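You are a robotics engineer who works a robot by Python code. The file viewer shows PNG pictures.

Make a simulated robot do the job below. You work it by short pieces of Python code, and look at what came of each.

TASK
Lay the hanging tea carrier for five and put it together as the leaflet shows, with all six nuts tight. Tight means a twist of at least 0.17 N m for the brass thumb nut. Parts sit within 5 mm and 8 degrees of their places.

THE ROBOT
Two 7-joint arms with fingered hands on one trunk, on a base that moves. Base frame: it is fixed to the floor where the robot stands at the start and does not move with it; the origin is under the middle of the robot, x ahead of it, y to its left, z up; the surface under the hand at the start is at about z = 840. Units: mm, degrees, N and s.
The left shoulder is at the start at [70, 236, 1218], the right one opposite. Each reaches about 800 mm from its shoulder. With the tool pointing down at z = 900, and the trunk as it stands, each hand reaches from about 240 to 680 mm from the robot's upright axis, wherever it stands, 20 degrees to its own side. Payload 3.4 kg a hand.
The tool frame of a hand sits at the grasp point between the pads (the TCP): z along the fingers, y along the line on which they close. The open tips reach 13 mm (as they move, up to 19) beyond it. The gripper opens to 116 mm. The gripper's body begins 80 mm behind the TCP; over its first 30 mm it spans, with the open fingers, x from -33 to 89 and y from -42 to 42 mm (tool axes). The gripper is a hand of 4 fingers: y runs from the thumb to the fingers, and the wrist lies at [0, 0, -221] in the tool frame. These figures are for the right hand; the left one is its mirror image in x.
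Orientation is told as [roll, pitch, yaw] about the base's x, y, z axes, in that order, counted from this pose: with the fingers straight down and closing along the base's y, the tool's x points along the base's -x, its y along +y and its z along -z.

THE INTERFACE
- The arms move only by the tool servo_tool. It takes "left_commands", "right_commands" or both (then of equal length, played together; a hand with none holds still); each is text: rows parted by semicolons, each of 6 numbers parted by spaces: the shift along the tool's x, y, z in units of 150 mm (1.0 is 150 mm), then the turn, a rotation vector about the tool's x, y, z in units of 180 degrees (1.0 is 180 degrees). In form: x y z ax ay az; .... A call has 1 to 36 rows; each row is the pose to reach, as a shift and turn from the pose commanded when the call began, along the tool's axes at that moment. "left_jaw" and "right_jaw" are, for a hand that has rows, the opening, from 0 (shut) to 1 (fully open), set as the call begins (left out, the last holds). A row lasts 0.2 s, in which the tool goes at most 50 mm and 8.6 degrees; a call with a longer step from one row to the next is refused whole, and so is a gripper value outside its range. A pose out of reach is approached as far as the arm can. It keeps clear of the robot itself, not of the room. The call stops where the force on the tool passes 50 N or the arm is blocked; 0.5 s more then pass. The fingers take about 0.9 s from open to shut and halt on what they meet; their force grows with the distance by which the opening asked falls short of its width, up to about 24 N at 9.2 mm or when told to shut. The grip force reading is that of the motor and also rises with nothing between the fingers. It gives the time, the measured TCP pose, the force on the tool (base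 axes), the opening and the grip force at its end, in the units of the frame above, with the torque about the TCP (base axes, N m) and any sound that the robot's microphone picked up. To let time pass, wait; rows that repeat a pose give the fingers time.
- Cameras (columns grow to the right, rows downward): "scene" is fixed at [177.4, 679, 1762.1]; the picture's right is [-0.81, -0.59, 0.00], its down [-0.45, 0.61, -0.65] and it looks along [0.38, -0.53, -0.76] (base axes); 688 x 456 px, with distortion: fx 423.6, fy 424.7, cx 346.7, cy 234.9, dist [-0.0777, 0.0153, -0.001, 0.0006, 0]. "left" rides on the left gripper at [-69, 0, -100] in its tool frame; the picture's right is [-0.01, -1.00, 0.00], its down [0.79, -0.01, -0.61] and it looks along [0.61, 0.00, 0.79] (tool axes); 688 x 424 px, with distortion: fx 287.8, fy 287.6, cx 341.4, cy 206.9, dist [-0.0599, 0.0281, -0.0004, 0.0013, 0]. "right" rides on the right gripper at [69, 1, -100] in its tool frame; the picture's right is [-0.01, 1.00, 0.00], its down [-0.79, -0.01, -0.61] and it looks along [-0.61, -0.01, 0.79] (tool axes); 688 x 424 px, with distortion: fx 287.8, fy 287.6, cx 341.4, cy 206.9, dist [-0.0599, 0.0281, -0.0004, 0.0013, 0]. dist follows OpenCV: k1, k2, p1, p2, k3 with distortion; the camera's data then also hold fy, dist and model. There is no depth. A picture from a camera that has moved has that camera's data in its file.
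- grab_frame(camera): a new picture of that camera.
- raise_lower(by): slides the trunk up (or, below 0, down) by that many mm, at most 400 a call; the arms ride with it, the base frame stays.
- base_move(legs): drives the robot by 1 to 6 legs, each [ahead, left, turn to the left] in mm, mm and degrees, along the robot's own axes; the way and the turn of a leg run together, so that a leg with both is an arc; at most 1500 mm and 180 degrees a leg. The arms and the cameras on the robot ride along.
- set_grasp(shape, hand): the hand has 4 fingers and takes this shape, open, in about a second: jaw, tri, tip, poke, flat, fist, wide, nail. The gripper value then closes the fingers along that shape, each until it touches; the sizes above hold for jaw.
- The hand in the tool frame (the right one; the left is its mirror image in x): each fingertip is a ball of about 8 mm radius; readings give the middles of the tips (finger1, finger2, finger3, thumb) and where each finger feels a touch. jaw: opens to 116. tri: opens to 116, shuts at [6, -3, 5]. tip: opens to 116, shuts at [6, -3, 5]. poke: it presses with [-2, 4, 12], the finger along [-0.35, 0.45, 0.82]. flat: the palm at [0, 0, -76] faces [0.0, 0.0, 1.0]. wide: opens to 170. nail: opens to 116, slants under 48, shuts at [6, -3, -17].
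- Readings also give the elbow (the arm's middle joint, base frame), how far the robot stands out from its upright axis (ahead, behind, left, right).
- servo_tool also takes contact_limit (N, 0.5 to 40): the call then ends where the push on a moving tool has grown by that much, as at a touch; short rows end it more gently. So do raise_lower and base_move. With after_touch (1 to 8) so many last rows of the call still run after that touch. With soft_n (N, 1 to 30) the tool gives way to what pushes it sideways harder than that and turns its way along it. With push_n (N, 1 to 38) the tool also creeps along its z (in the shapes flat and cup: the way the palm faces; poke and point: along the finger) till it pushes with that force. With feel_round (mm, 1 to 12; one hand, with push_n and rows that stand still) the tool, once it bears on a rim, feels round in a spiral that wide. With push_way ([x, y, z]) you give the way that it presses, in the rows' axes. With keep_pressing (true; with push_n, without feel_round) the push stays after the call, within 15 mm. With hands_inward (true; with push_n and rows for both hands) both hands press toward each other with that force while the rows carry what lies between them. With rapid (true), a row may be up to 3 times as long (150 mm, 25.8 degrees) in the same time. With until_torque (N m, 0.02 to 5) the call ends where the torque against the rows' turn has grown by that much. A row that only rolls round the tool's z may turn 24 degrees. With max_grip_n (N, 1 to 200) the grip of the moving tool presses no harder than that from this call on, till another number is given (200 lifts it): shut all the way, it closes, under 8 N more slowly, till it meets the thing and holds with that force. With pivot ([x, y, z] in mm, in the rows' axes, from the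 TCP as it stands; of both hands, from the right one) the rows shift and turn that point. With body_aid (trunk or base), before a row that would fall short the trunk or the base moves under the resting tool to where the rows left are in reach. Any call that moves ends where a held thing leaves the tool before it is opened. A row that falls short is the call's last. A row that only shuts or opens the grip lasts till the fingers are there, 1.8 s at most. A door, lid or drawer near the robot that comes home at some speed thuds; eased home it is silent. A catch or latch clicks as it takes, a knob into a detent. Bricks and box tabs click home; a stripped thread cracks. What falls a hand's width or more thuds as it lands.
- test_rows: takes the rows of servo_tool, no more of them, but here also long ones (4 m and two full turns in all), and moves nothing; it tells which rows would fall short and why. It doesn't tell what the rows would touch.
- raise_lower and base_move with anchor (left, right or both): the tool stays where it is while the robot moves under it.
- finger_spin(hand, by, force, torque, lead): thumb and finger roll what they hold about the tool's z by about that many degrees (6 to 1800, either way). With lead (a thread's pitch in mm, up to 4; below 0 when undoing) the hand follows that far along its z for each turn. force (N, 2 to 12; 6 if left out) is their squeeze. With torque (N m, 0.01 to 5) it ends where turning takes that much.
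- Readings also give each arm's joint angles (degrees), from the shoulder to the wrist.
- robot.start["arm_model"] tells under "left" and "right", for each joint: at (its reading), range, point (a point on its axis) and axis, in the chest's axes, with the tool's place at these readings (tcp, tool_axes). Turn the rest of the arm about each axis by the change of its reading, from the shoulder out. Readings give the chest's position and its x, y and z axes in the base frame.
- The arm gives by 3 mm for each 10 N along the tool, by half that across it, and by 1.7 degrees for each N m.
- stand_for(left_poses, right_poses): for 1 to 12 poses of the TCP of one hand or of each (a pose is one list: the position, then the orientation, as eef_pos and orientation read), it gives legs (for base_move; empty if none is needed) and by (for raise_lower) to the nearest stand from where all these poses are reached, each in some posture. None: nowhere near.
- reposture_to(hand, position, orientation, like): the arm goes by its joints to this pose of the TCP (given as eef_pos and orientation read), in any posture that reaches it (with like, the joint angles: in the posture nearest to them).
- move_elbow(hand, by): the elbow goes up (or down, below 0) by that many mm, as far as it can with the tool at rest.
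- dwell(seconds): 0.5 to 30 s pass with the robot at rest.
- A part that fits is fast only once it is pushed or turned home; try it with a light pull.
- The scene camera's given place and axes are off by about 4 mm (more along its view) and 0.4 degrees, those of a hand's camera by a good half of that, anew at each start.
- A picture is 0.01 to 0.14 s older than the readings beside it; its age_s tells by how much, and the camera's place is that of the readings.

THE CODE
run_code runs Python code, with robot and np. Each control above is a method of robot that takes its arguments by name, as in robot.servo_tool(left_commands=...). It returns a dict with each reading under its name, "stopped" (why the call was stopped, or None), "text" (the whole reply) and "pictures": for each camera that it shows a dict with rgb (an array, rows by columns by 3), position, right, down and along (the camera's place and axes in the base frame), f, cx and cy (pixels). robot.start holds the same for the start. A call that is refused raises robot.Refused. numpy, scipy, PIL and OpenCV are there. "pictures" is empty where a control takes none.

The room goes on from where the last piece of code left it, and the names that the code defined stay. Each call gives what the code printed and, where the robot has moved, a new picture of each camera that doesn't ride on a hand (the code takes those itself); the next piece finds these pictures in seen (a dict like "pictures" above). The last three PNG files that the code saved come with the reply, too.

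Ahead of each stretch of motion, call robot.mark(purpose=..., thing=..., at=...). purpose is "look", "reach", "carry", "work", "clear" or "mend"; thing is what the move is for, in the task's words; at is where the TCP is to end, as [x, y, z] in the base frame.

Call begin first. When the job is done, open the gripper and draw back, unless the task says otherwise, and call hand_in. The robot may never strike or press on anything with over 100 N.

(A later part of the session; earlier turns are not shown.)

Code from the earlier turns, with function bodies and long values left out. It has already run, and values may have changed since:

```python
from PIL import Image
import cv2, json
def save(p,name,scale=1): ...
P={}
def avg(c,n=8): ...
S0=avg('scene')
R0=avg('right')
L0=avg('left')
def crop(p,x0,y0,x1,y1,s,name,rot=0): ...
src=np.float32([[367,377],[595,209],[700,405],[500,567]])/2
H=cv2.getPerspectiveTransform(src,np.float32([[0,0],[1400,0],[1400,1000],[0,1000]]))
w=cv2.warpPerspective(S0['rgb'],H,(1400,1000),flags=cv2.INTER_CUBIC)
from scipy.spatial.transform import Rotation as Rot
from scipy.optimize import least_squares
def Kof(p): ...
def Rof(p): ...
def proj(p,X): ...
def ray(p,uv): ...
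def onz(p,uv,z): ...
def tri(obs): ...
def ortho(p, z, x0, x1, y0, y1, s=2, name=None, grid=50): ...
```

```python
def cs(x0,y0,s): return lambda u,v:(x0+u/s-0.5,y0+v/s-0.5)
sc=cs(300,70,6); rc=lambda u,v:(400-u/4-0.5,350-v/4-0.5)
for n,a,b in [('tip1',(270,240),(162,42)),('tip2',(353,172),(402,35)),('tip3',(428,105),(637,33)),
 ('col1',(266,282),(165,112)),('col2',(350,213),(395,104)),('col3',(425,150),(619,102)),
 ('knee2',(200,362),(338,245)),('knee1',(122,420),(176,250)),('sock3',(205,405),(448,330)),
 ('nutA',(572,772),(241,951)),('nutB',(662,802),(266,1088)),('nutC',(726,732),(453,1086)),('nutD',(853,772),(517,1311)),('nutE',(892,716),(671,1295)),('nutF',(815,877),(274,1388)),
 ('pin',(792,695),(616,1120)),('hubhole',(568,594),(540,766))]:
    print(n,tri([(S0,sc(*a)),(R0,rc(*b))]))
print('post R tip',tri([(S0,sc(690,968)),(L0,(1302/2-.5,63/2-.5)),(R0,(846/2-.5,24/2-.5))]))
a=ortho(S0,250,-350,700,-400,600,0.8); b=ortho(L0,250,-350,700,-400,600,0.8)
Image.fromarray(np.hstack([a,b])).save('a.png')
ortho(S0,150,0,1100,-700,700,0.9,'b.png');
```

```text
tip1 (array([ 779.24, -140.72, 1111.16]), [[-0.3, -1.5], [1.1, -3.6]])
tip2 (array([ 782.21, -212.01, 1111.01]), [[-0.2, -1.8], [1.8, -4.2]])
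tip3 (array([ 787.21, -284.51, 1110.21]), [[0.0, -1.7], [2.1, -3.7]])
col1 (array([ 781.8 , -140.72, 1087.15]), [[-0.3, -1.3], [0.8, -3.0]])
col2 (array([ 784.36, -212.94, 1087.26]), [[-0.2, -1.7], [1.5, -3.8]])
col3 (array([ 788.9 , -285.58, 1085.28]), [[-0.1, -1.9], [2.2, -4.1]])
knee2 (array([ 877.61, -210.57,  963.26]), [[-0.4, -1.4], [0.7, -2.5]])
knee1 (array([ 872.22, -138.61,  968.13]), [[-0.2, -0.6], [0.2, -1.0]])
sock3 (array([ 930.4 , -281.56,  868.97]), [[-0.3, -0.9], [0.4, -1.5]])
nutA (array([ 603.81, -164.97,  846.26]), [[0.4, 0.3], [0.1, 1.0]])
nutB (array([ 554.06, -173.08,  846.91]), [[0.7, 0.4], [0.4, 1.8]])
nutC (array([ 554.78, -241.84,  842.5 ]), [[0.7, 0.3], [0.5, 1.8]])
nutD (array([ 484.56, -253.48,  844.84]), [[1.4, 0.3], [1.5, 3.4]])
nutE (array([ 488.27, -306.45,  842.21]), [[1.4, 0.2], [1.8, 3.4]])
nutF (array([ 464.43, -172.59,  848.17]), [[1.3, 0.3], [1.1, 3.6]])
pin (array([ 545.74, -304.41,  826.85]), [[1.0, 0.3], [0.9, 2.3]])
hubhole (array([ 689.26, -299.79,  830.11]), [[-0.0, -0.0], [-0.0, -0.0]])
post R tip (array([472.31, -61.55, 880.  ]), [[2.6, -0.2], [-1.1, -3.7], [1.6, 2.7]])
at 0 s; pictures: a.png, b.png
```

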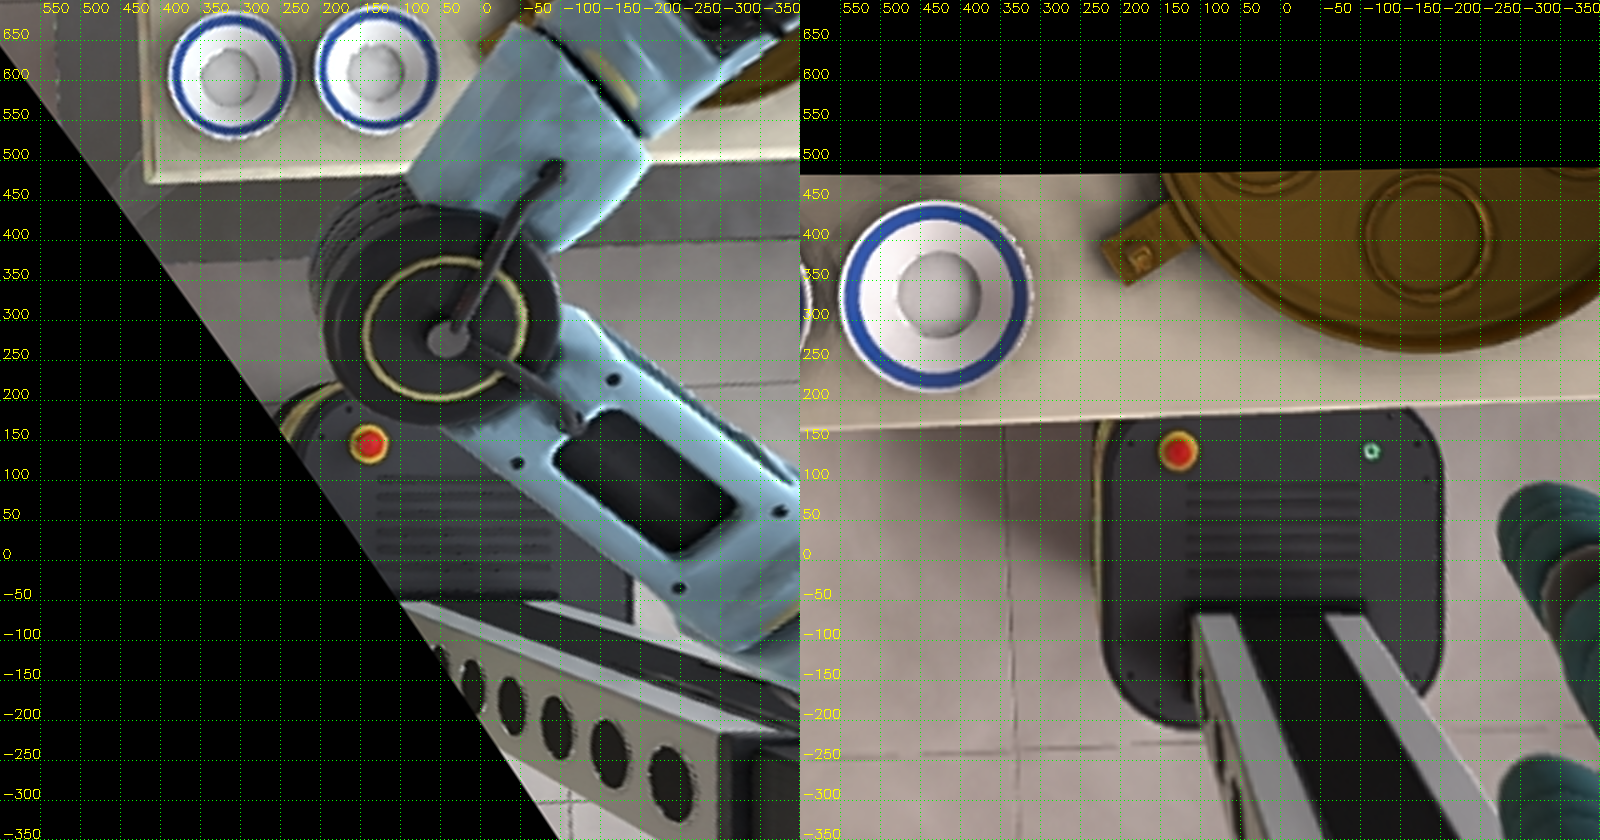

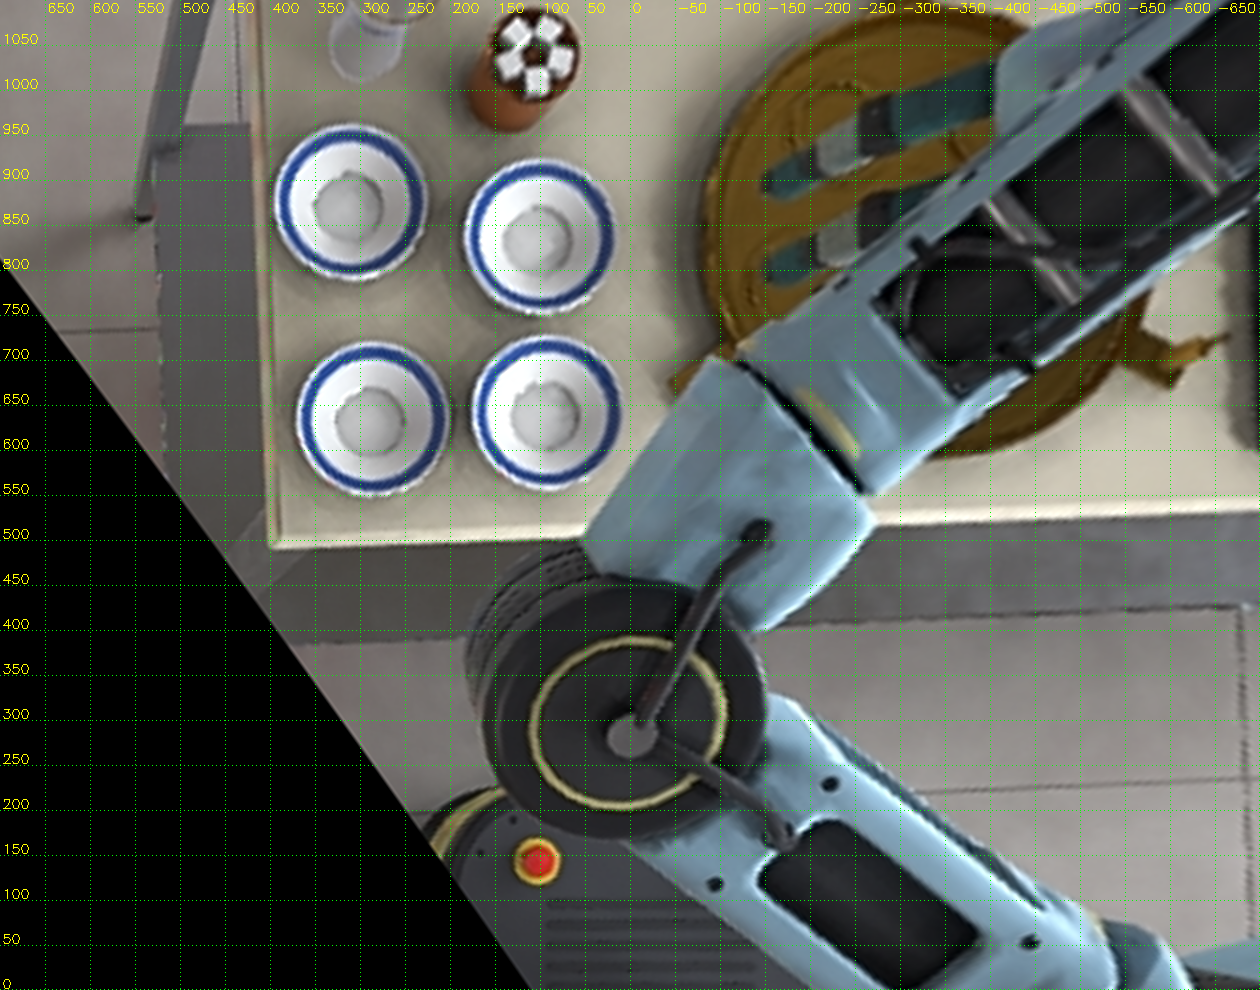

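```python
AM=robot.start['arm_model']
R_DOWN=np.diag([-1.,1,-1])
def Rori(o): return Rot.from_euler('xyz',o,degrees=True).as_matrix()@R_DOWN
def oriR(R): return Rot.from_matrix(R@R_DOWN.T).as_euler('xyz',degrees=True)
def fk(h,q,full=False):
    m=AM[h]; R=np.eye(3); t=np.zeros(3); pts=[]; axs=[]
    for i in range(7):
        p=np.array(m['point'][i]); a=np.array(m['axis'][i]); a=a/np.linalg.norm(a)
        pts.append(R@p+t); axs.append(R@a)
        Ri=Rot.from_rotvec(a*np.radians(q[i]-m['at'][i])).as_matrix()
        t=t+R@(p-Ri@p); R=R@Ri
    tcp=R@np.array(m['tcp'])+t; T=R@np.array(m['tool_axes']).T
    return (tcp,T,np.array(pts),np.array(axs)) if full else (tcp,T)
def ik(h,pos,Rt,q0,it=80):
    q=np.array(q0,float); rg=np.array(AM[h]['range'])
    for k in range(it):
        p,T,pts,axs=fk(h,q,True)
        e=np.r_[pos-p,200*Rot.from_matrix(Rt@T.T).as_rotvec()]
        if np.linalg.norm(e)<0.3: break
        J=np.vstack([np.cross(axs,p-pts).T,200*axs.T])
        free=np.ones(7)
        for _ in range(2):
            Jf=J*free
            dq=np.degrees(Jf.T@np.linalg.solve(Jf@Jf.T+100*np.eye(6),e))
            free=free*~(((q<=rg[:,0])&(dq<0))|((q>=rg[:,1])&(dq>0)))
        dq*=min(1,15/max(1e-9,np.abs(dq).max()))
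        q=np.clip(q+dq,rg[:,0],rg[:,1])
    return q,np.linalg.norm(e)
def Rz(a): return Rot.from_euler('z',a,degrees=True).as_matrix()
def ikw(h,pos,ori,stand,q0):
    bx,by,hd,cz=stand; Rb=Rz(hd); c=np.array([bx,by,cz])+Rb@np.array([3.5,0,0])
    Rt=Rori(ori) if np.ndim(ori)==1 else ori
    q,e=ik(h,Rb.T@(np.array(pos,float)-c),Rb.T@Rt,q0)
    pts=fk(h,q,True)[2]
    return q,e,c+pts@Rb.T
qL=AM['left']['at']; qR=AM['right']['at']
for yaw in [0,-45,-90,45,90,135,180]:
    for nm,pos in [('pot',(645,362,890)),('ctr',(549,94,890))]:
        q,e,pts=ikw('left',pos,[0,0,yaw],(120,0,0,1219),qL); print(yaw,nm,np.round(q),round(e,1),pts[3].round())
for h,o in [('left',[[903,475,920,0,0,90],[903,390,920,0,0,90],[625,48,940,0,0,0],[462,91,940,0,0,0]])]:
    print(robot.stand_for(left_poses=o)['text'])
print(robot.stand_for(right_poses=[[930,-140,870,0,0,180],[930,-280,870,0,0,180],[880,-430,860,0,0,180]])['text'])
```

```text
0 pot [ 69.  56. -79.  78.  80. -81. 112.] 0.1 [ 357.  447. 1163.]
0 ctr [ 70.  35. -87. 104.  73. -86. 160.] 0.3 [ 418.  368. 1141.]
-45 pot [ 70.  56. -80.  78.  80. -81.  67.] 0.1 [ 357.  447. 1163.]
-45 ctr [ 70.  35. -87. 104.  72. -86. 115.] 0.2 [ 417.  368. 1140.]
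-90 pot [ 70.  56. -80.  78.  81. -81.  22.] 0.0 [ 357.  447. 1164.]
-90 ctr [ 70.  35. -87. 104.  73. -86.  70.] 0.0 [ 418.  368. 1141.]
45 pot [ 70.  56. -80.  78.  80. -81. 157.] 0.0 [ 357.  447. 1163.]
45 ctr [  23.   10.  -32.  105.   24. -115.  172.] 17.9 [319. 270. 979.]
90 pot [  34.   17.    4.   78.   12. -113.  172.] 0.0 [ 359.  315. 1018.]
90 ctr [ 108.   25. -147.   88.  159.  -40.  172.] 125.5 [ 439.  339. 1275.]
135 pot [ 69. -23.  80.  76. -70. -89. 172.] 10.1 [ 438.  154. 1133.]
135 ctr [  98.   44. -147.  119.  164.   22.  172.] 189.3 [ 398.  415. 1227.]
180 pot [  62.   36. -108.    2.  164.  -77.  172.] 239.2 [ 396.  372. 1100.]
180 ctr [  9. -23. -11. 106. 157. 115.  94.] 16.7 [259. 124. 978.]
legs: None
by: None
legs: None
by: None
at 0 s; pictures: scene
```

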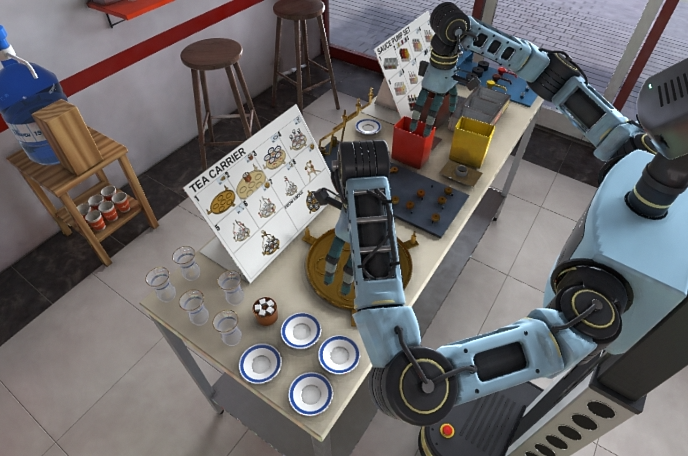

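```python
ortho(L0,0,-2200,600,-1800,1800,0.35,'a.png',grid=200)
ortho(S0,0,-800,2200,-2200,1400,0.33,'b.png',grid=200)
def basex(hd,by,clear=20):
    a=np.radians(abs(hd-2.15)); ext=105*(np.cos(a)+np.sin(a))+122
    return 393.6-0.0376*by-clear-ext
for hd in [-45,-55,-65,-75,-85]:
    for by in [200,250,300,350]:
        st=(basex(hd,by),by,hd,1180)
        sh=np.array(st[:2])+Rz(hd)[:2,:2]@np.array([70,236])
        print(hd,by,round(st[0]),sh.round(),[int(np.hypot(*(np.array(p)-sh))) for p in [(903,475),(903,390),(433,455),(437,343),(462,91),(520,177),(625,48)]])
for hd in [55,65,75,85]:
    for by in [-100,-150,-200]:
        st=(basex(hd,by),by,hd,1180)
        sh=np.array(st[:2])+Rz(hd)[:2,:2]@np.array([70,-236])
        print(hd,by,round(st[0]),sh.round(),[int(np.hypot(*(np.array(p)-sh))) for p in [(930,-140),(930,-282),(875,-425),(722,112),(473,-55),(452,238),(480,-255)]])
```

```text
-45 200 96 [312. 317.] [611, 595, 183, 127, 271, 250, 412]
-45 250 94 [310. 367.] [602, 593, 150, 129, 315, 283, 448]
-45 300 92 [308. 417.] [597, 595, 130, 148, 360, 320, 486]
-45 350 90 [306. 467.] [596, 601, 127, 180, 407, 360, 526]
-55 200 99 [332. 278.] [603, 581, 203, 123, 227, 213, 372]
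-55 250 97 [331. 328.] [591, 575, 163, 107, 271, 242, 406]
-55 300 95 [329. 378.] [582, 574, 129, 113, 316, 277, 443]
-55 350 93 [327. 428.] [578, 577, 109, 139, 363, 316, 483]
-65 200 107 [350. 236.] [602, 573, 233, 137, 183, 180, 333]
-65 250 105 [348. 286.] [586, 564, 188, 105, 226, 203, 365]
-65 300 103 [346. 336.] [573, 559, 147, 90, 271, 235, 401]
-65 350 101 [344. 386.] [565, 558, 112, 102, 317, 273, 439]
-75 200 118 [364. 193.] [607, 573, 270, 166, 141, 156, 298]
-75 250 116 [363. 243.] [587, 559, 222, 124, 182, 170, 327]
-75 300 115 [361. 293.] [571, 550, 176, 90, 226, 197, 360]
-75 350 113 [359. 343.] [559, 546, 133, 78, 272, 231, 397]
-85 200 134 [375. 151.] [619, 579, 309, 201, 105, 147, 270]
-85 250 132 [373. 201.] [596, 562, 261, 155, 141, 148, 294]
-85 300 130 [371. 251.] [576, 549, 213, 113, 183, 165, 324]
-85 350 128 [370. 301.] [561, 540, 166, 79, 229, 194, 359]
55 -100 108 [ 342. -178.] [589, 597, 587, 478, 179, 430, 158]
55 -150 110 [ 344. -228.] [592, 588, 566, 508, 216, 478, 139]
55 -200 112 [ 345. -278.] [600, 584, 549, 542, 256, 526, 136]
65 -100 114 [ 357. -136.] [572, 590, 592, 441, 141, 386, 170]
65 -150 116 [ 359. -186.] [572, 578, 568, 469, 173, 434, 138]
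65 -200 118 [ 361. -236.] [576, 570, 547, 501, 212, 482, 120]
75 -100 124 [370. -93.] [561, 590, 603, 407, 109, 341, 195]
75 -150 126 [ 372. -143.] [557, 574, 576, 433, 134, 389, 155]
75 -200 128 [ 374. -193.] [558, 563, 552, 463, 170, 438, 122]
85 -100 138 [379. -51.] [557, 597, 621, 379, 93, 297, 227]
85 -150 140 [ 381. -101.] [550, 577, 590, 401, 102, 346, 183]
85 -200 142 [ 383. -151.] [547, 562, 563, 428, 131, 394, 142]
at 0 s; pictures: a.png, b.png
```

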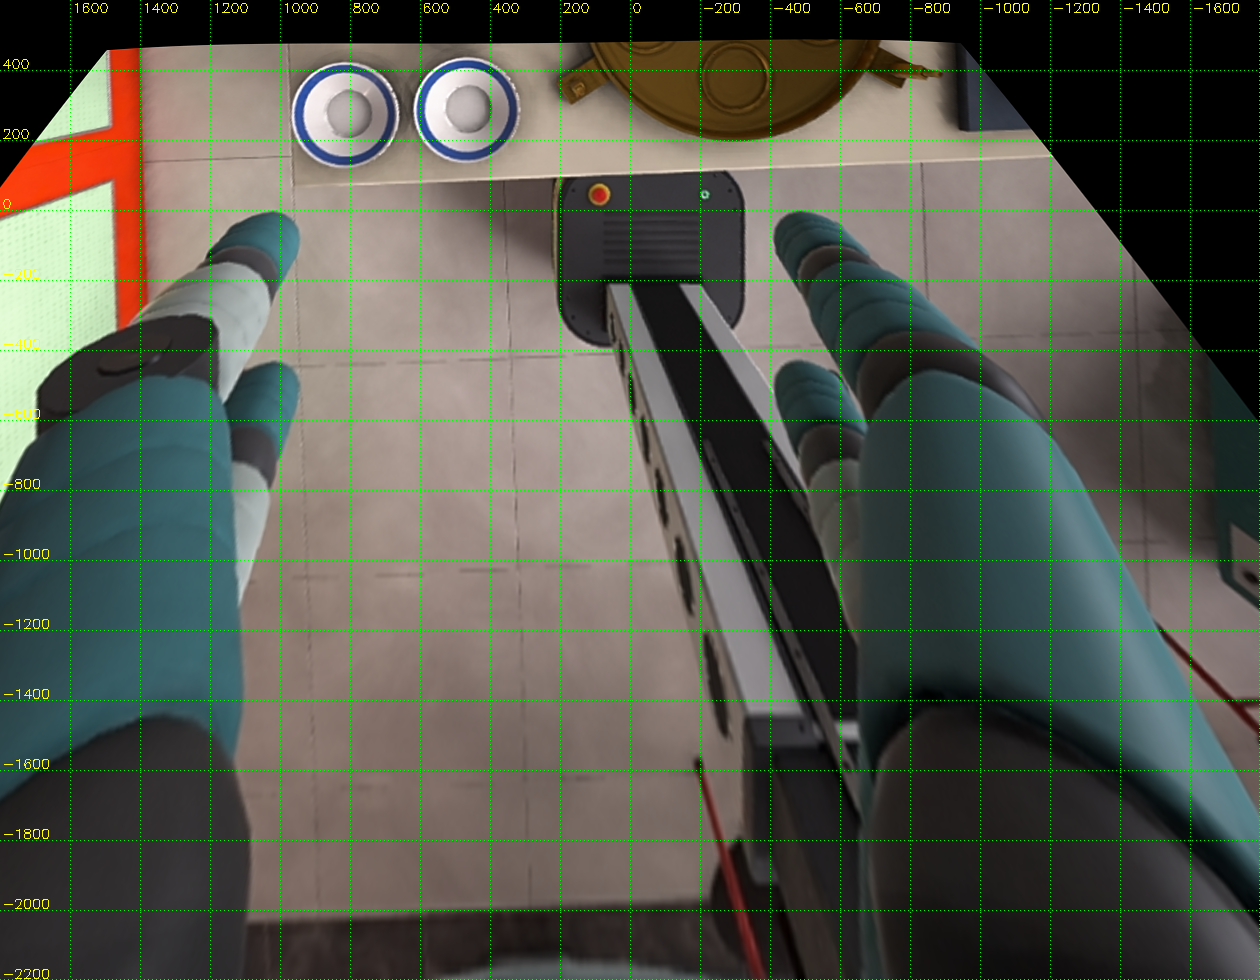

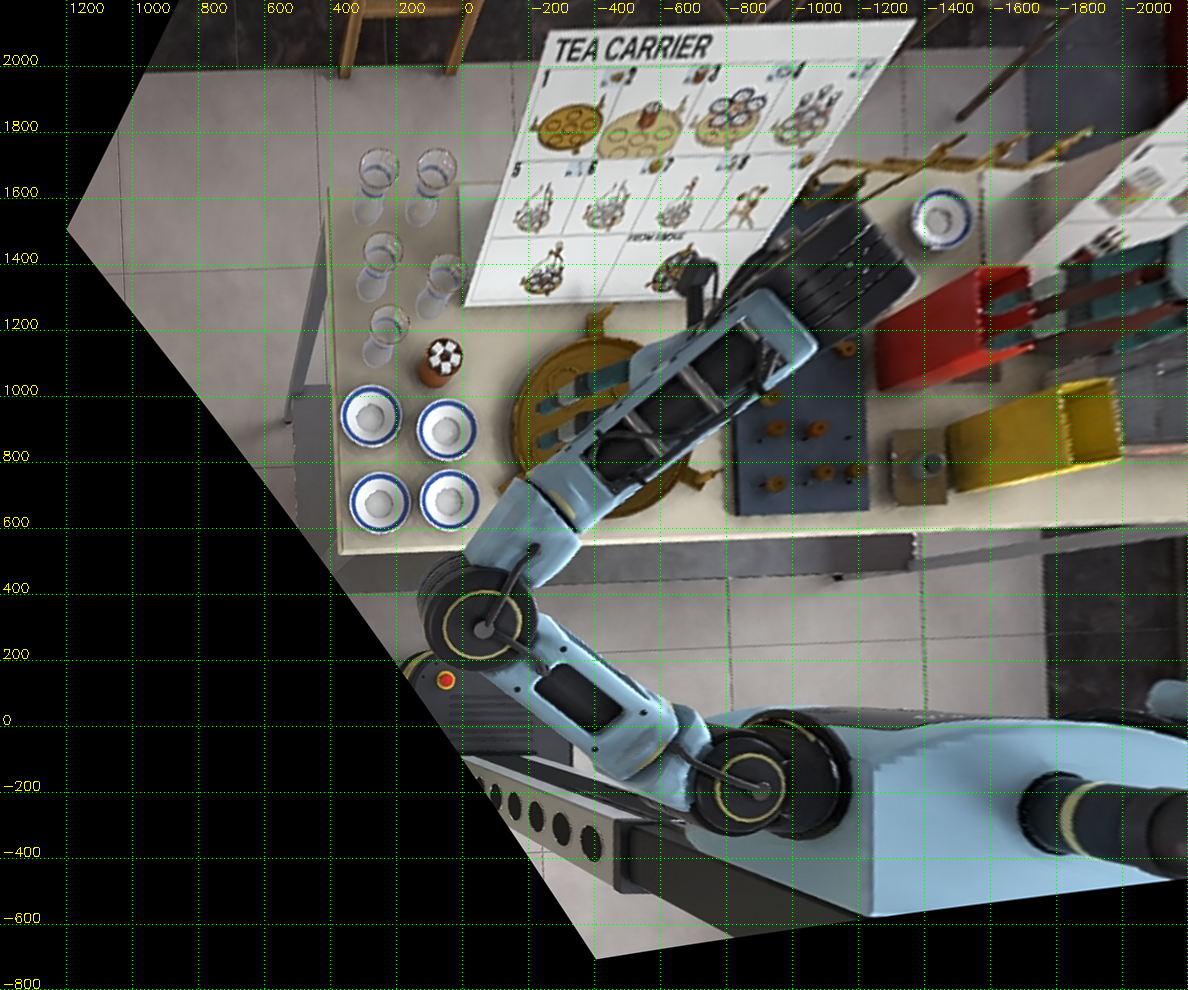

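```python
import pickle
PICS={'S0':S0,'R0':R0,'L0':L0}
LOG=[]
def rd(r,h):
    return np.array(r[h+'_eef_pos'],float),Rori(r[h+'_orientation'])
last=robot.start
for k,h in [('L0','left'),('R0','right')]: PICS[k]['tcp']=rd(last,h); PICS[k]['cam']=h; PICS[k]['tips']=last[h+'_fingertips']
S0['cam']='scene'
def snap(c,name,n=4):
    p=avg(c,n); p['cam']=c
    if c!='scene': p['tcp']=rd(last,c); p['tips']=last[c+'_fingertips']
    PICS[name]=p; return p
def brief(r,h=None):
    hs=[h] if h else ['left','right']
    print('t',r['time'],'stopped',r['stopped'],'base',r['robot x, y, heading'],'chest z',r['chest position'][2])
    for h in hs:
        print(h,r[h+'_eef_pos'],r[h+'_orientation'],'F',r[h+'_ft_force'],'T',r[h+'_wrist_torque'],'w',r[h+'_grip_width'],'g',r[h+'_finger_force'],'q',r[h+'_joint angles'])
print(P['left']['position'],L0['position'],P['left']['along'],L0['along'])
robot.mark(purpose='reach',thing='sugar pot',at=[645,362,875])
last=robot.base_move(legs=[[80,0,0]]); print(last['text'])
L1=snap('left','L1'); R1=snap('right','R1'); S1=snap('scene','S1')
for p in [L0,L1,R0,R1]:
    t,R=p['tcp']; print(R.T@(p['position']-t),(Rof(p)@R).round(4).tolist())
save(L1,'a.png',2); save(R1,'b.png',2)
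```

```text
[ 501.6  282.2 1251. ] [ 501.6  282.2 1251. ] [-0.61 -0.01 -0.79] [-0.61 -0.01 -0.79]
time: 1.6
left_eef_pos: [515.7, 282.0, 1150.0]
left_orientation: [0.0, 0.3, 0.1]
left_ft_force: [-0.1, 0.9, -0.5]
left_wrist_torque: [0.0, 0.04, 0.0]
left_grip_width: 116.1
left_finger_force: 0.0
left_shape: jaw
left_fingertips: [[-19.9, 66.9, 4.8], [18.5, 65.9, 5.4], [19.4, -65.8, 5.1], [-18.8, -66.2, 5.2]]
left_joint angles: [93.6, 61.3, -66.1, 106.3, 100.0, -115.3, 137.7]
left_elbow: [304.7, 464.9, 1239.0]
right_eef_pos: [603.9, -158.4, 1184.1]
right_orientation: [0.0, 0.3, 0.0]
right_ft_force: [0.1, -0.7, 0.7]
right_wrist_torque: [-0.02, -0.02, 0.0]
right_grip_width: 115.9
right_finger_force: 0.0
right_shape: jaw
right_fingertips: [[19.2, 66.2, 5.0], [-19.3, 66.3, 4.9], [-18.7, -66.6, 4.9], [19.2, -66.4, 5.3]]
right_joint angles: [102.2, 29.6, -73.1, 75.8, -84.7, 114.7, 138.9]
right_elbow: [394.2, -349.1, 1280.9]
trunk travel left (down, up): [-725.0, 215.0]
robot x, y, heading: [79.9, 1.7, -0.1]
stands out: [573.0, 263.0, 536.0, 420.0]
chest position: [87.3, 1.6, 1218.7]
chest axes: [[1.0, 0.0, -0.0049], [0.0, 1.0, -0.0006], [0.0049, 0.0006, 1.0]]
[ -69.8     0.63 -100.9 ] [[-0.0081, -1.0, 0.0023], [0.7931, -0.0078, -0.609], [0.609, -0.0031, 0.7932]]
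[-69.48   1.18 -99.77] [[-0.0094, -1.0, -0.0016], [0.795, -0.0065, -0.6066], [0.6065, -0.0069, 0.795]]
[  68.58   -0.42 -101.38] [[-0.0094, 0.9999, 0.0036], [-0.7943, -0.0053, -0.6074], [-0.6074, -0.0086, 0.7944]]
[  69.83    0.   -100.64] [[-0.0098, 0.9999, 0.0024], [-0.7955, -0.0063, -0.6059], [-0.6059, -0.0078, 0.7955]]
at 2 s; pictures: scene, a.png, b.png
```

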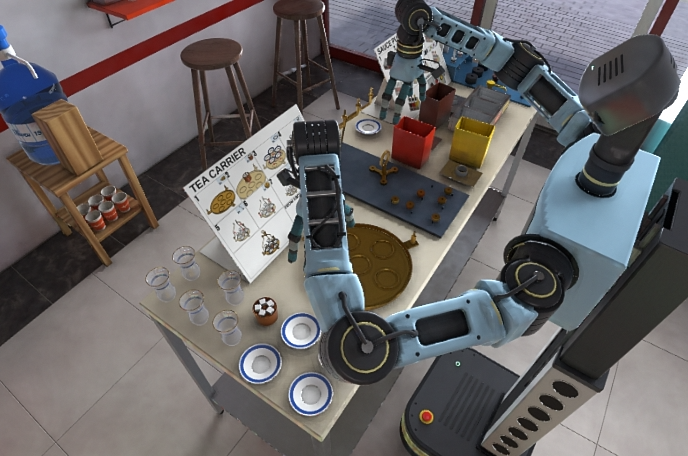

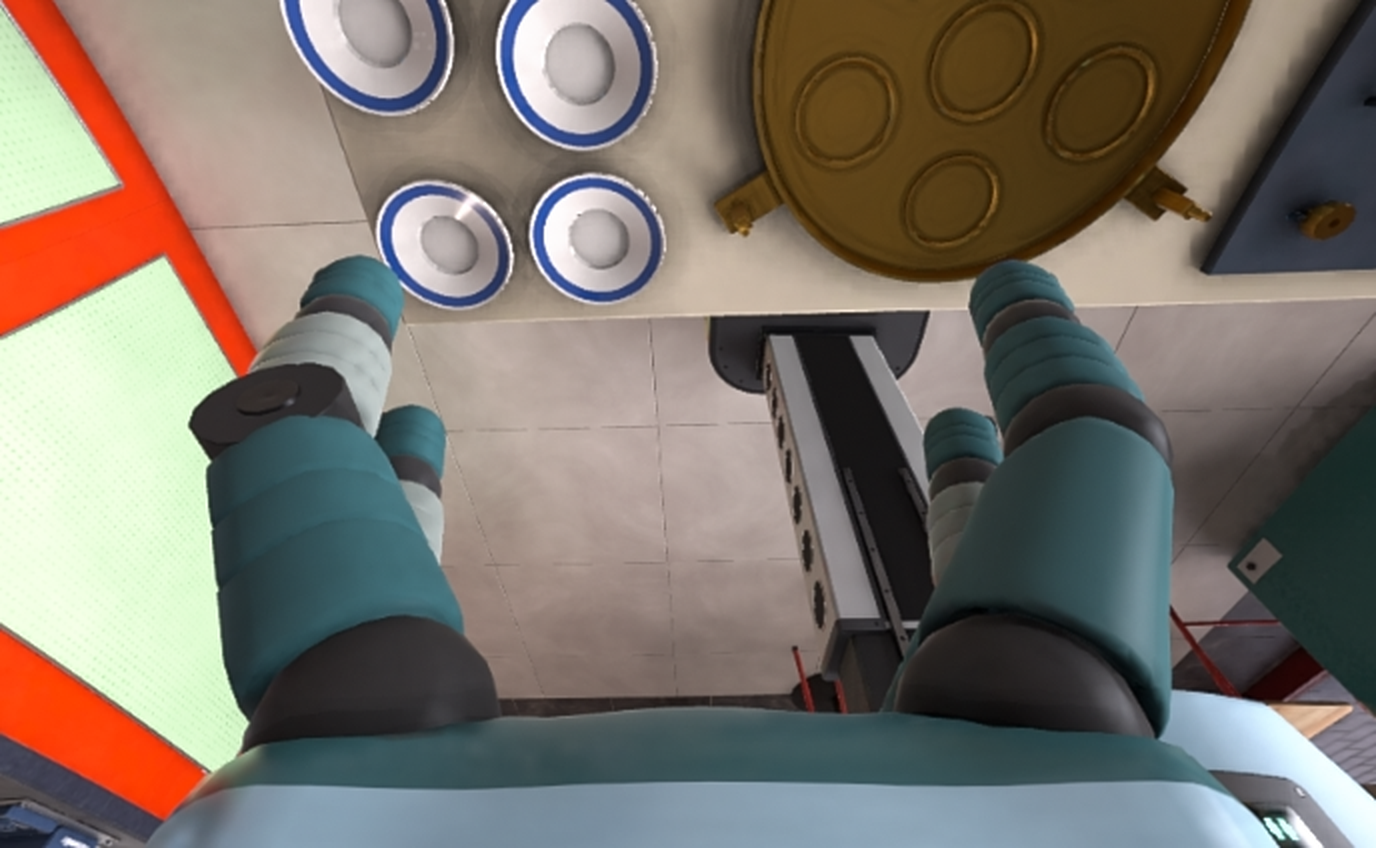

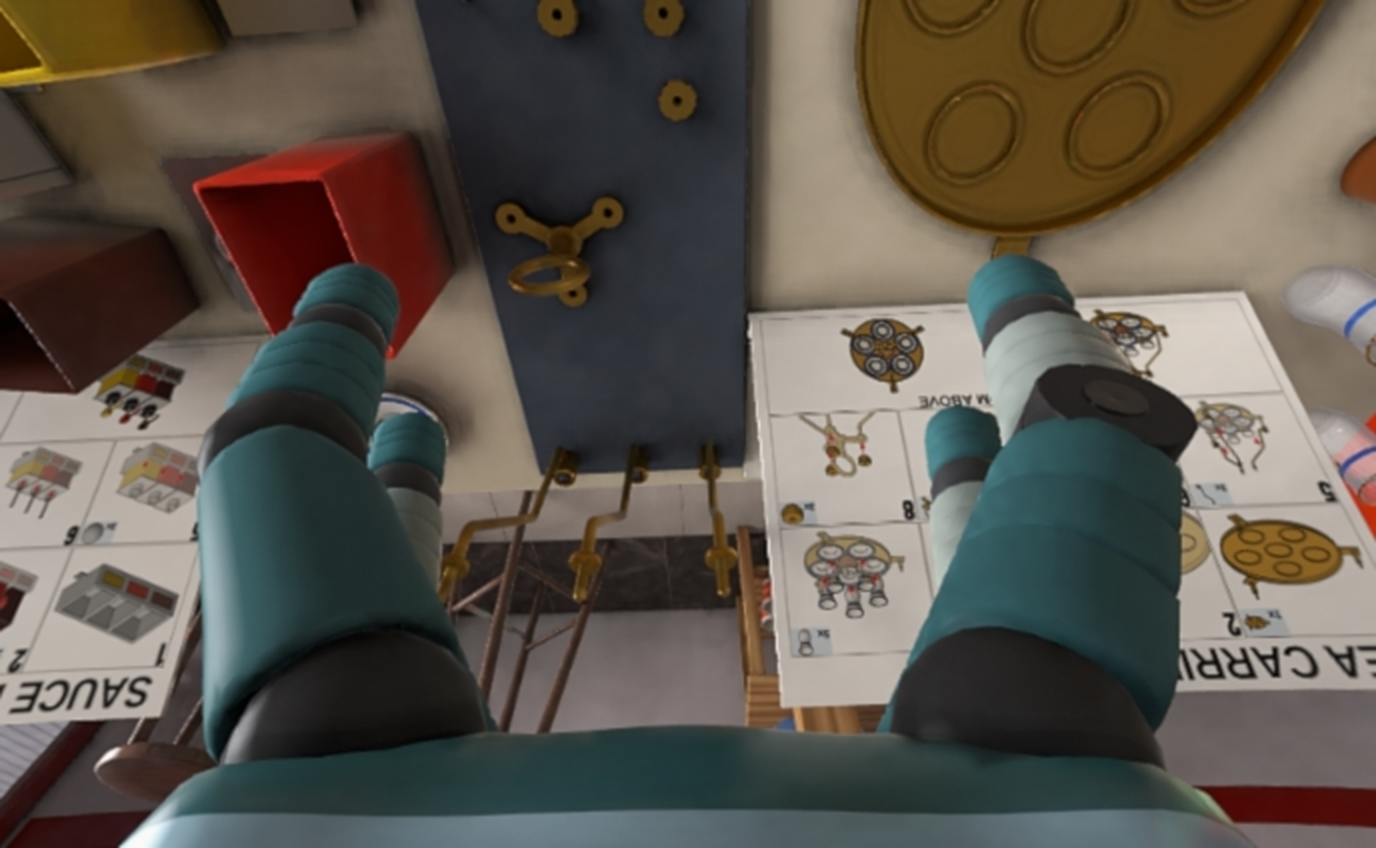

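```python
from scipy.spatial.transform import Slerp
from scipy.ndimage import gaussian_filter1d, map_coordinates, gaussian_filter
def Ryaw(yaw,tilt=0,tdir=0):
    # tool down, turned by yaw; fingers lean by tilt toward the heading tdir
    ax=np.array([np.sin(np.radians(tdir)),-np.cos(np.radians(tdir)),0])
    return Rot.from_rotvec(ax*np.radians(tilt)).as_matrix()@Rori([0,0,yaw])
def cur(h): return rd(last,h)
def plan(p0,R0_,wps,v=45,w=8.2,blend=25,acc=0.35,vend=0.25):
    Ps=[np.array(p0,float)]; Rs=[R0_]
    for p,R in wps: Ps.append(np.array(p,float)); Rs.append(Rs[-1] if R is None else R)
    D=[];Q=[]
    for i in range(len(Ps)-1):
        rv=Rot.from_matrix(Rs[i].T@Rs[i+1]).as_rotvec()
        n=int(max(2,np.linalg.norm(Ps[i+1]-Ps[i]),np.degrees(np.linalg.norm(rv))*5))
        for k in range(n):
            D.append(Ps[i]+(Ps[i+1]-Ps[i])*k/n); Q.append(Rot.from_matrix(Rs[i]@Rot.from_rotvec(rv*k/n).as_matrix()).as_quat())
    D.append(Ps[-1]); Q.append(Rot.from_matrix(Rs[-1]).as_quat()); D=np.array(D); Q=np.array(Q)
    for i in range(1,len(Q)):
        if Q[i]@Q[i-1]<0: Q[i]*=-1
    if len(wps)>1 and blend>0:
        def sm(A):
            m=min(len(A)-1,int(3*blend)); B=np.vstack([2*A[0]-A[m:0:-1],A,2*A[-1]-A[-2:-m-2:-1]])
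            return gaussian_filter1d(B,blend/2,axis=0)[m:m+len(A)]
        D=sm(D); Q=sm(Q)
    RQ=Rot.from_quat(Q)
    ds=np.maximum(np.linalg.norm(np.diff(D,axis=0),axis=1)/v,np.degrees((RQ[:-1].inv()*RQ[1:]).magnitude())/w)+1e-9
    s=np.r_[0,np.cumsum(ds)]; L=s[-1]
    n=1
    while True:
        k=np.arange(n); st=np.minimum(1,np.minimum(acc*(k+1),vend+acc*(n-1-k)))
        if st.sum()>=L: break
        n+=1
    ss=np.cumsum(st)/st.sum()*L; ss[-1]=L; ss=np.minimum(ss,L)
    pos=np.stack([np.interp(ss,s,D[:,j]) for j in range(3)],1); rot=Slerp(s,RQ)(ss).as_matrix()
    return pos,rot
def rows_of(p0,R0_,pos,rot):
    out=[]
    for p,R in zip(pos,rot):
        a=np.r_[R0_.T@(p-p0)/150,Rot.from_matrix(R0_.T@R).as_rotvec()/np.pi]
        out.append(' '.join('%.5f'%x for x in a))
    return ';'.join(out)
def go(h,wps,jaw=None,test=False,v=45,w=8.2,blend=25,hold=0,vend=0.25,quiet=False,start=None,**kw):
    global last
    p0,R0_=cur(h) if start is None else start
    pos,rot=plan(p0,R0_,wps,v,w,blend,vend=vend)
    if hold: pos=np.vstack([pos]+[pos[-1:]]*hold); rot=np.concatenate([rot]+[rot[-1:]]*hold)
    a={h+'_commands':rows_of(p0,R0_,pos,rot)}
    if test:
        print(len(pos),'rows',robot.test_rows(**a)['text']); return pos,rot
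    if jaw is not None: a[h+'_jaw']=float(np.clip(jaw/116,0,1))
    last=robot.servo_tool(**a,**kw); LOG.append(last['text'])
    if not quiet: brief(last,h); extra(last)
    return last
KNOWN=('time','left_','right_','trunk travel','robot x','stands out','chest')
def extra(r):
    for l in r['text'].split('\n'):
        if not l.startswith(KNOWN): print('  >>',l)
go('left',[((640,358,1000),Ryaw(-135))],test=True);
robot.mark(purpose='reach',thing='sugar pot',at=[640,358,1000])
go('left',[((640,358,1000),Ryaw(-135))],jaw=85)
L2=snap('left','L2'); S2=snap('scene','S2'); save(L2,'a.png',2)
t,R=L2['tcp']; print(R.T@(L2['position']-t),(Rof(L2)@R).round(4).tolist()); print(last['left_fingertips'])
```

```text
19 rows every row is in reach
left fingertips at the last pose, as now bent (base frame): [[670.0, 297.0, 997.0], [697.0, 324.0, 997.0], [603.0, 417.0, 997.0], [576.0, 390.0, 997.0]]
t 6.6 stopped None base [79.9, 1.7, -0.1] chest z 1223.5
left [637.3, 356.5, 1002.8] [0.2, 0.0, -134.8] F [0.1, 0.3, 0.0] T [0.02, -0.02, -0.01] w 84.2 g 0.0 q [82.5, 52.8, -78.2, 74.2, 84.0, -94.0, -24.1]
  >> left joints allow a turn about the tool's z of: [140.0, -190.0]
[-69.23   0.6  -98.4 ] [[-0.009, -1.0, 0.0004], [0.795, -0.0074, -0.6065], [0.6065, -0.0051, 0.795]]
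[[-18.7, 52.1, 3.9], [19.6, 51.0, 4.8], [18.9, -50.2, 4.6], [-19.4, -49.7, 5.1]]
at 7 s; pictures: scene, a.png
```

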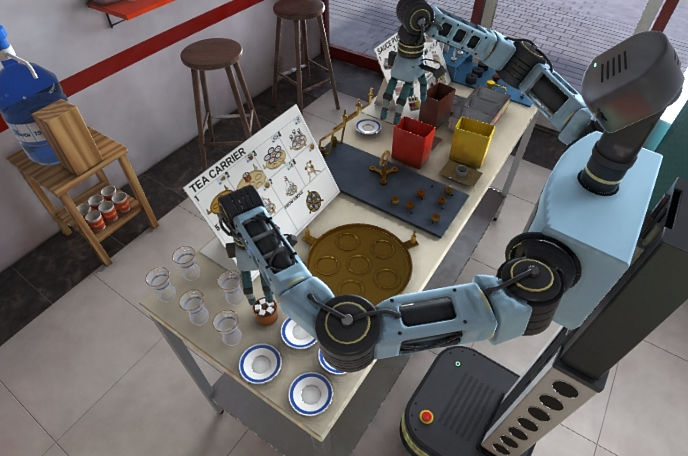

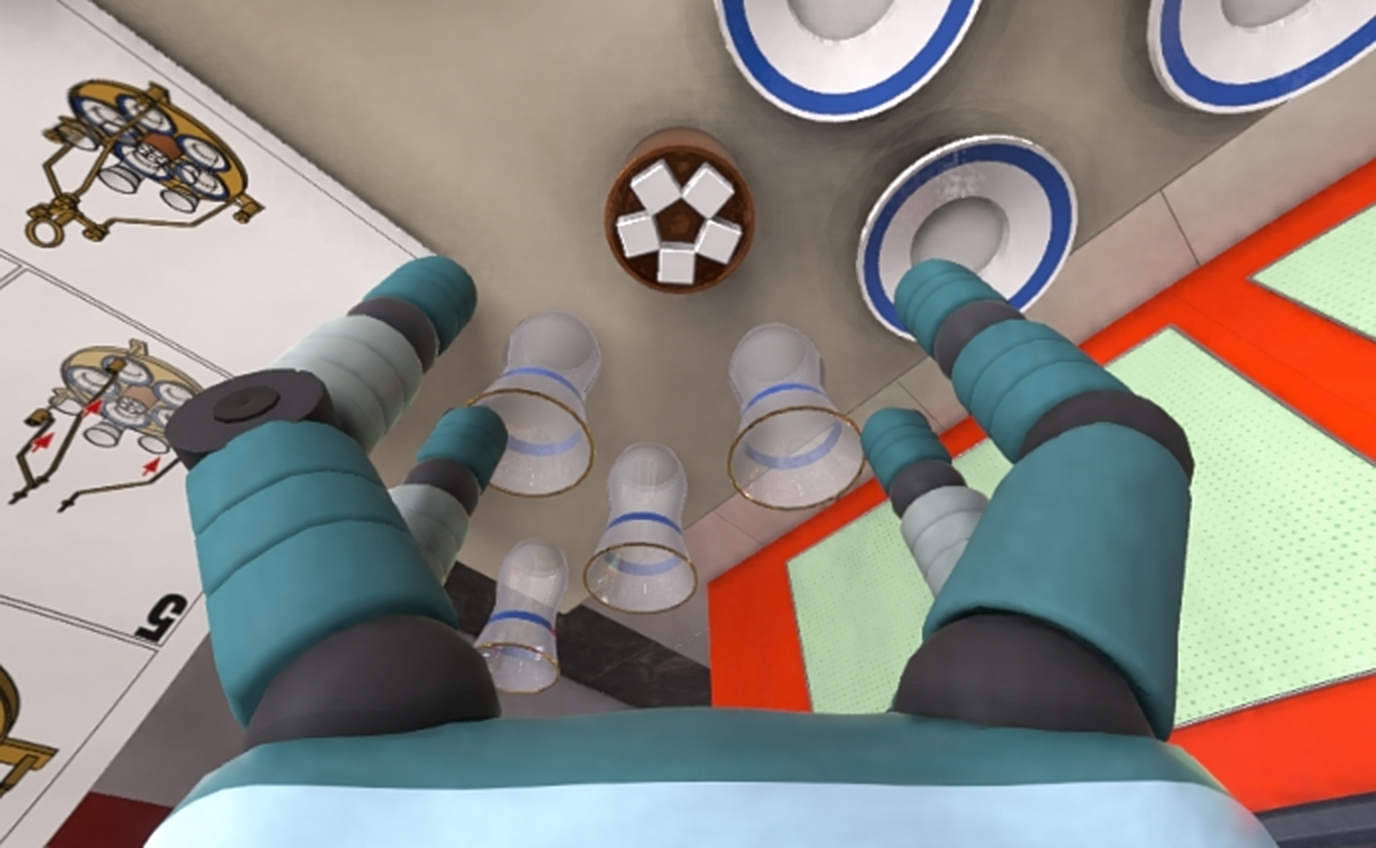

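```python
CAL={'left':np.zeros(6),'right':np.zeros(6),'scene':np.zeros(6)}
IMGD={}
def corr(p,d):
    q=dict(p); M=Rof(p)
    q['position']=p['position']+M.T@d[:3]
    M2=Rot.from_rotvec(np.radians(d[3:])).as_matrix().T@M
    q['right'],q['down'],q['along']=M2; return q
def C(name):
    p=PICS[name]; return corr(p,CAL[p['cam']]+IMGD.get(name,0))
def chan(p,k):
    f=p.get('flt',p['rgb']).astype(np.float32)
    if k=='R': return f[...,0]
    if k=='B': return f[...,2]
    if k=='gray': return f.mean(2)
    if k=='blue': return f[...,2]-f[...,0]
    if k=='gold': return f[...,0]-f[...,2]
    if k=='sat': return 255*(f[...,0]-f[...,2])/(f[...,0]+f[...,2]+20)
def circ_pts(c,r,n=72,a=None):
    a=np.linspace(0,2*np.pi,n,endpoint=False) if a is None else a
    return np.c_[c[0]+r*np.cos(a),c[1]+r*np.sin(a),np.full(len(a),c[2])]
def trace(p,c,r,k,mode,w=4,n=72,thr=8,bw=1.0):
    # mode: 'ridge' (bright line in channel), 'up','down' (edge going outward); w in px
    I=chan(p,k); a=np.linspace(0,2*np.pi,n,endpoint=False)
    u=proj(p,circ_pts(c,r,a=a)); ut=proj(p,circ_pts(c,r,a=a+1e-3))-u; uo=proj(p,circ_pts(c,r+0.1,a=a))-u
    nr=np.c_[ut[:,1],-ut[:,0]]; nr/=np.linalg.norm(nr,axis=1,keepdims=True)+1e-12; nr*=np.sign((nr*uo).sum(1))[:,None]
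    t=np.arange(-w-4,w+4.01,0.1); out=[]
    for ui,ni in zip(u,nr):
        if not(3<ui[0]<I.shape[1]-4 and 3<ui[1]<I.shape[0]-4): continue
        ti=np.array([-ni[1],ni[0]]); pr=0
        for o in (-0.7,0,0.7):
            q=ui+o*ti+t[:,None]*ni; pr=pr+map_coordinates(I,[q[:,1],q[:,0]],order=1,mode='nearest')/3
        if mode=='ridge': g=-gaussian_filter1d(pr,10*bw,order=2,truncate=5,mode='nearest')*(10*bw)**2*3
        elif mode=='valley': g=gaussian_filter1d(pr,10*bw,order=2,truncate=5,mode='nearest')*(10*bw)**2*3
        else: g=gaussian_filter1d(pr,10*bw,order=1,mode='nearest')*(25*bw)*(1 if mode=='up' else -1)
        m=np.abs(t)<=w; j=np.argmax(np.where(m,g,-1e9))
        if g[j]>thr and abs(t[j])<w-0.15: out.append(ui+t[j]*ni)
    return np.array(out).reshape(-1,2)
def cres(p,uv,c,r,dirs=None):
    X=onz(p,uv,c[2]); a=np.arctan2(X[:,1]-c[1],X[:,0]-c[0])
    u=proj(p,circ_pts(c,r,a=a)); ut=proj(p,circ_pts(c,r,a=a+1e-3))-u
    nr=np.c_[ut[:,1],-ut[:,0]]; nr/=np.linalg.norm(nr,axis=1,keepdims=True)+1e-12
    return ((uv-u)*nr).sum(1)
def fitc(p,c,r,k,mode,w=6,fixr=False,it=3,**kw):
    c=np.array(c,float)
    for i in range(it):
        uv=trace(p,c,r,k,mode,w=max(2,w/(1.6**i)),**kw)
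        if len(uv)<8: return c,r,uv,9
        f=lambda x:cres(p,uv,(x[0],x[1],c[2]),r if fixr else x[2])
        s=least_squares(f,[c[0],c[1],r],loss='cauchy',f_scale=0.5); c[:2]=s.x[:2]
        if not fixr: r=s.x[2]
    e=f(s.x); return c,r,uv[np.abs(e)<0.8],np.median(np.abs(e))
def show(p,box,s,name=None,pts=(),lines=(),rot=0,gain=1):
    x0,y0,x1,y1=[int(b) for b in box]; x0=max(x0,0); y0=max(y0,0)
    src=np.clip(p.get('flt',p['rgb'])[y0:y1,x0:x1]*gain,0,255).astype(np.uint8)
    im=cv2.resize(src,None,fx=s,fy=s,interpolation=cv2.INTER_CUBIC)
    f=lambda u:((np.asarray(u)-[x0,y0]+0.5)*s-0.5)
    for L in lines:
        cv2.polylines(im,[np.round(np.clip(f(L),-1e4,1e4)*16).astype(np.int32)],False,(0,255,0),1,cv2.LINE_AA,4)
    for U in pts:
        for u in np.asarray(U).reshape(-1,2): cv2.circle(im,tuple(int(k) for k in np.round(f(u)*16)),24,(255,0,255),-1,cv2.LINE_AA,4)
    if rot: im=im[::-1,::-1].copy()
    if name: Image.fromarray(im).save(name)
    return im
SAU={'s1':(433,455),'s2':(437,343),'s3':(548,350),'s4':(571,470)}
OBS={}
for nm in ['L0','L1','L2','S0','S2']:
    for k,c in SAU.items():
        cc,r,uv,e=fitc(C(nm),(c[0]-2,c[1]+3,853),40,'blue','ridge',w=10 if nm[0]=='L' else 5,bw={'L2':3,'L0':2,'L1':2}.get(nm,1),thr=25)
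        if len(uv)>15: print(nm,k,cc,round(r,2),len(uv),round(e,2)); OBS[nm,k]=uv
for nm,f in [('L1','a.png'),('L2','b.png')]:
    show(PICS[nm],(0,0,688,424),2,f,pts=[v for k,v in OBS.items() if k[0]==nm])
crop(S2,290,180,440,320,9,'c.png')
```

```text
L0 s1 [428.87 451.78 853.  ] 41.92 72 0.08
L0 s2 [433.22 341.17 853.  ] 41.89 72 0.02
L1 s1 [428.81 452.89 853.  ] 41.84 70 0.01
L1 s2 [433.48 342.28 853.  ] 41.86 72 0.01
L1 s3 [543.76 346.61 853.  ] 41.85 55 0.02
L1 s4 [564.82 466.74 853.  ] 41.95 41 0.01
L2 s1 [430.88 449.52 853.  ] 41.4 19 0.17
S0 s1 [435.23 457.47 853.  ] 41.65 72 0.09
S0 s2 [439.3  347.64 853.  ] 41.55 72 0.09
S0 s3 [549.58 352.14 853.  ] 41.62 72 0.02
S0 s4 [571.07 471.4  853.  ] 41.67 72 0.05
S2 s1 [435.22 457.53 853.  ] 41.69 72 0.02
S2 s2 [439.01 340.92 853.  ] 47.9 20 0.11
S2 s3 [549.57 351.85 853.  ] 41.82 39 0.06
S2 s4 [571.1  471.46 853.  ] 41.7 72 0.09
at 7 s; pictures: a.png, b.png, c.png
```

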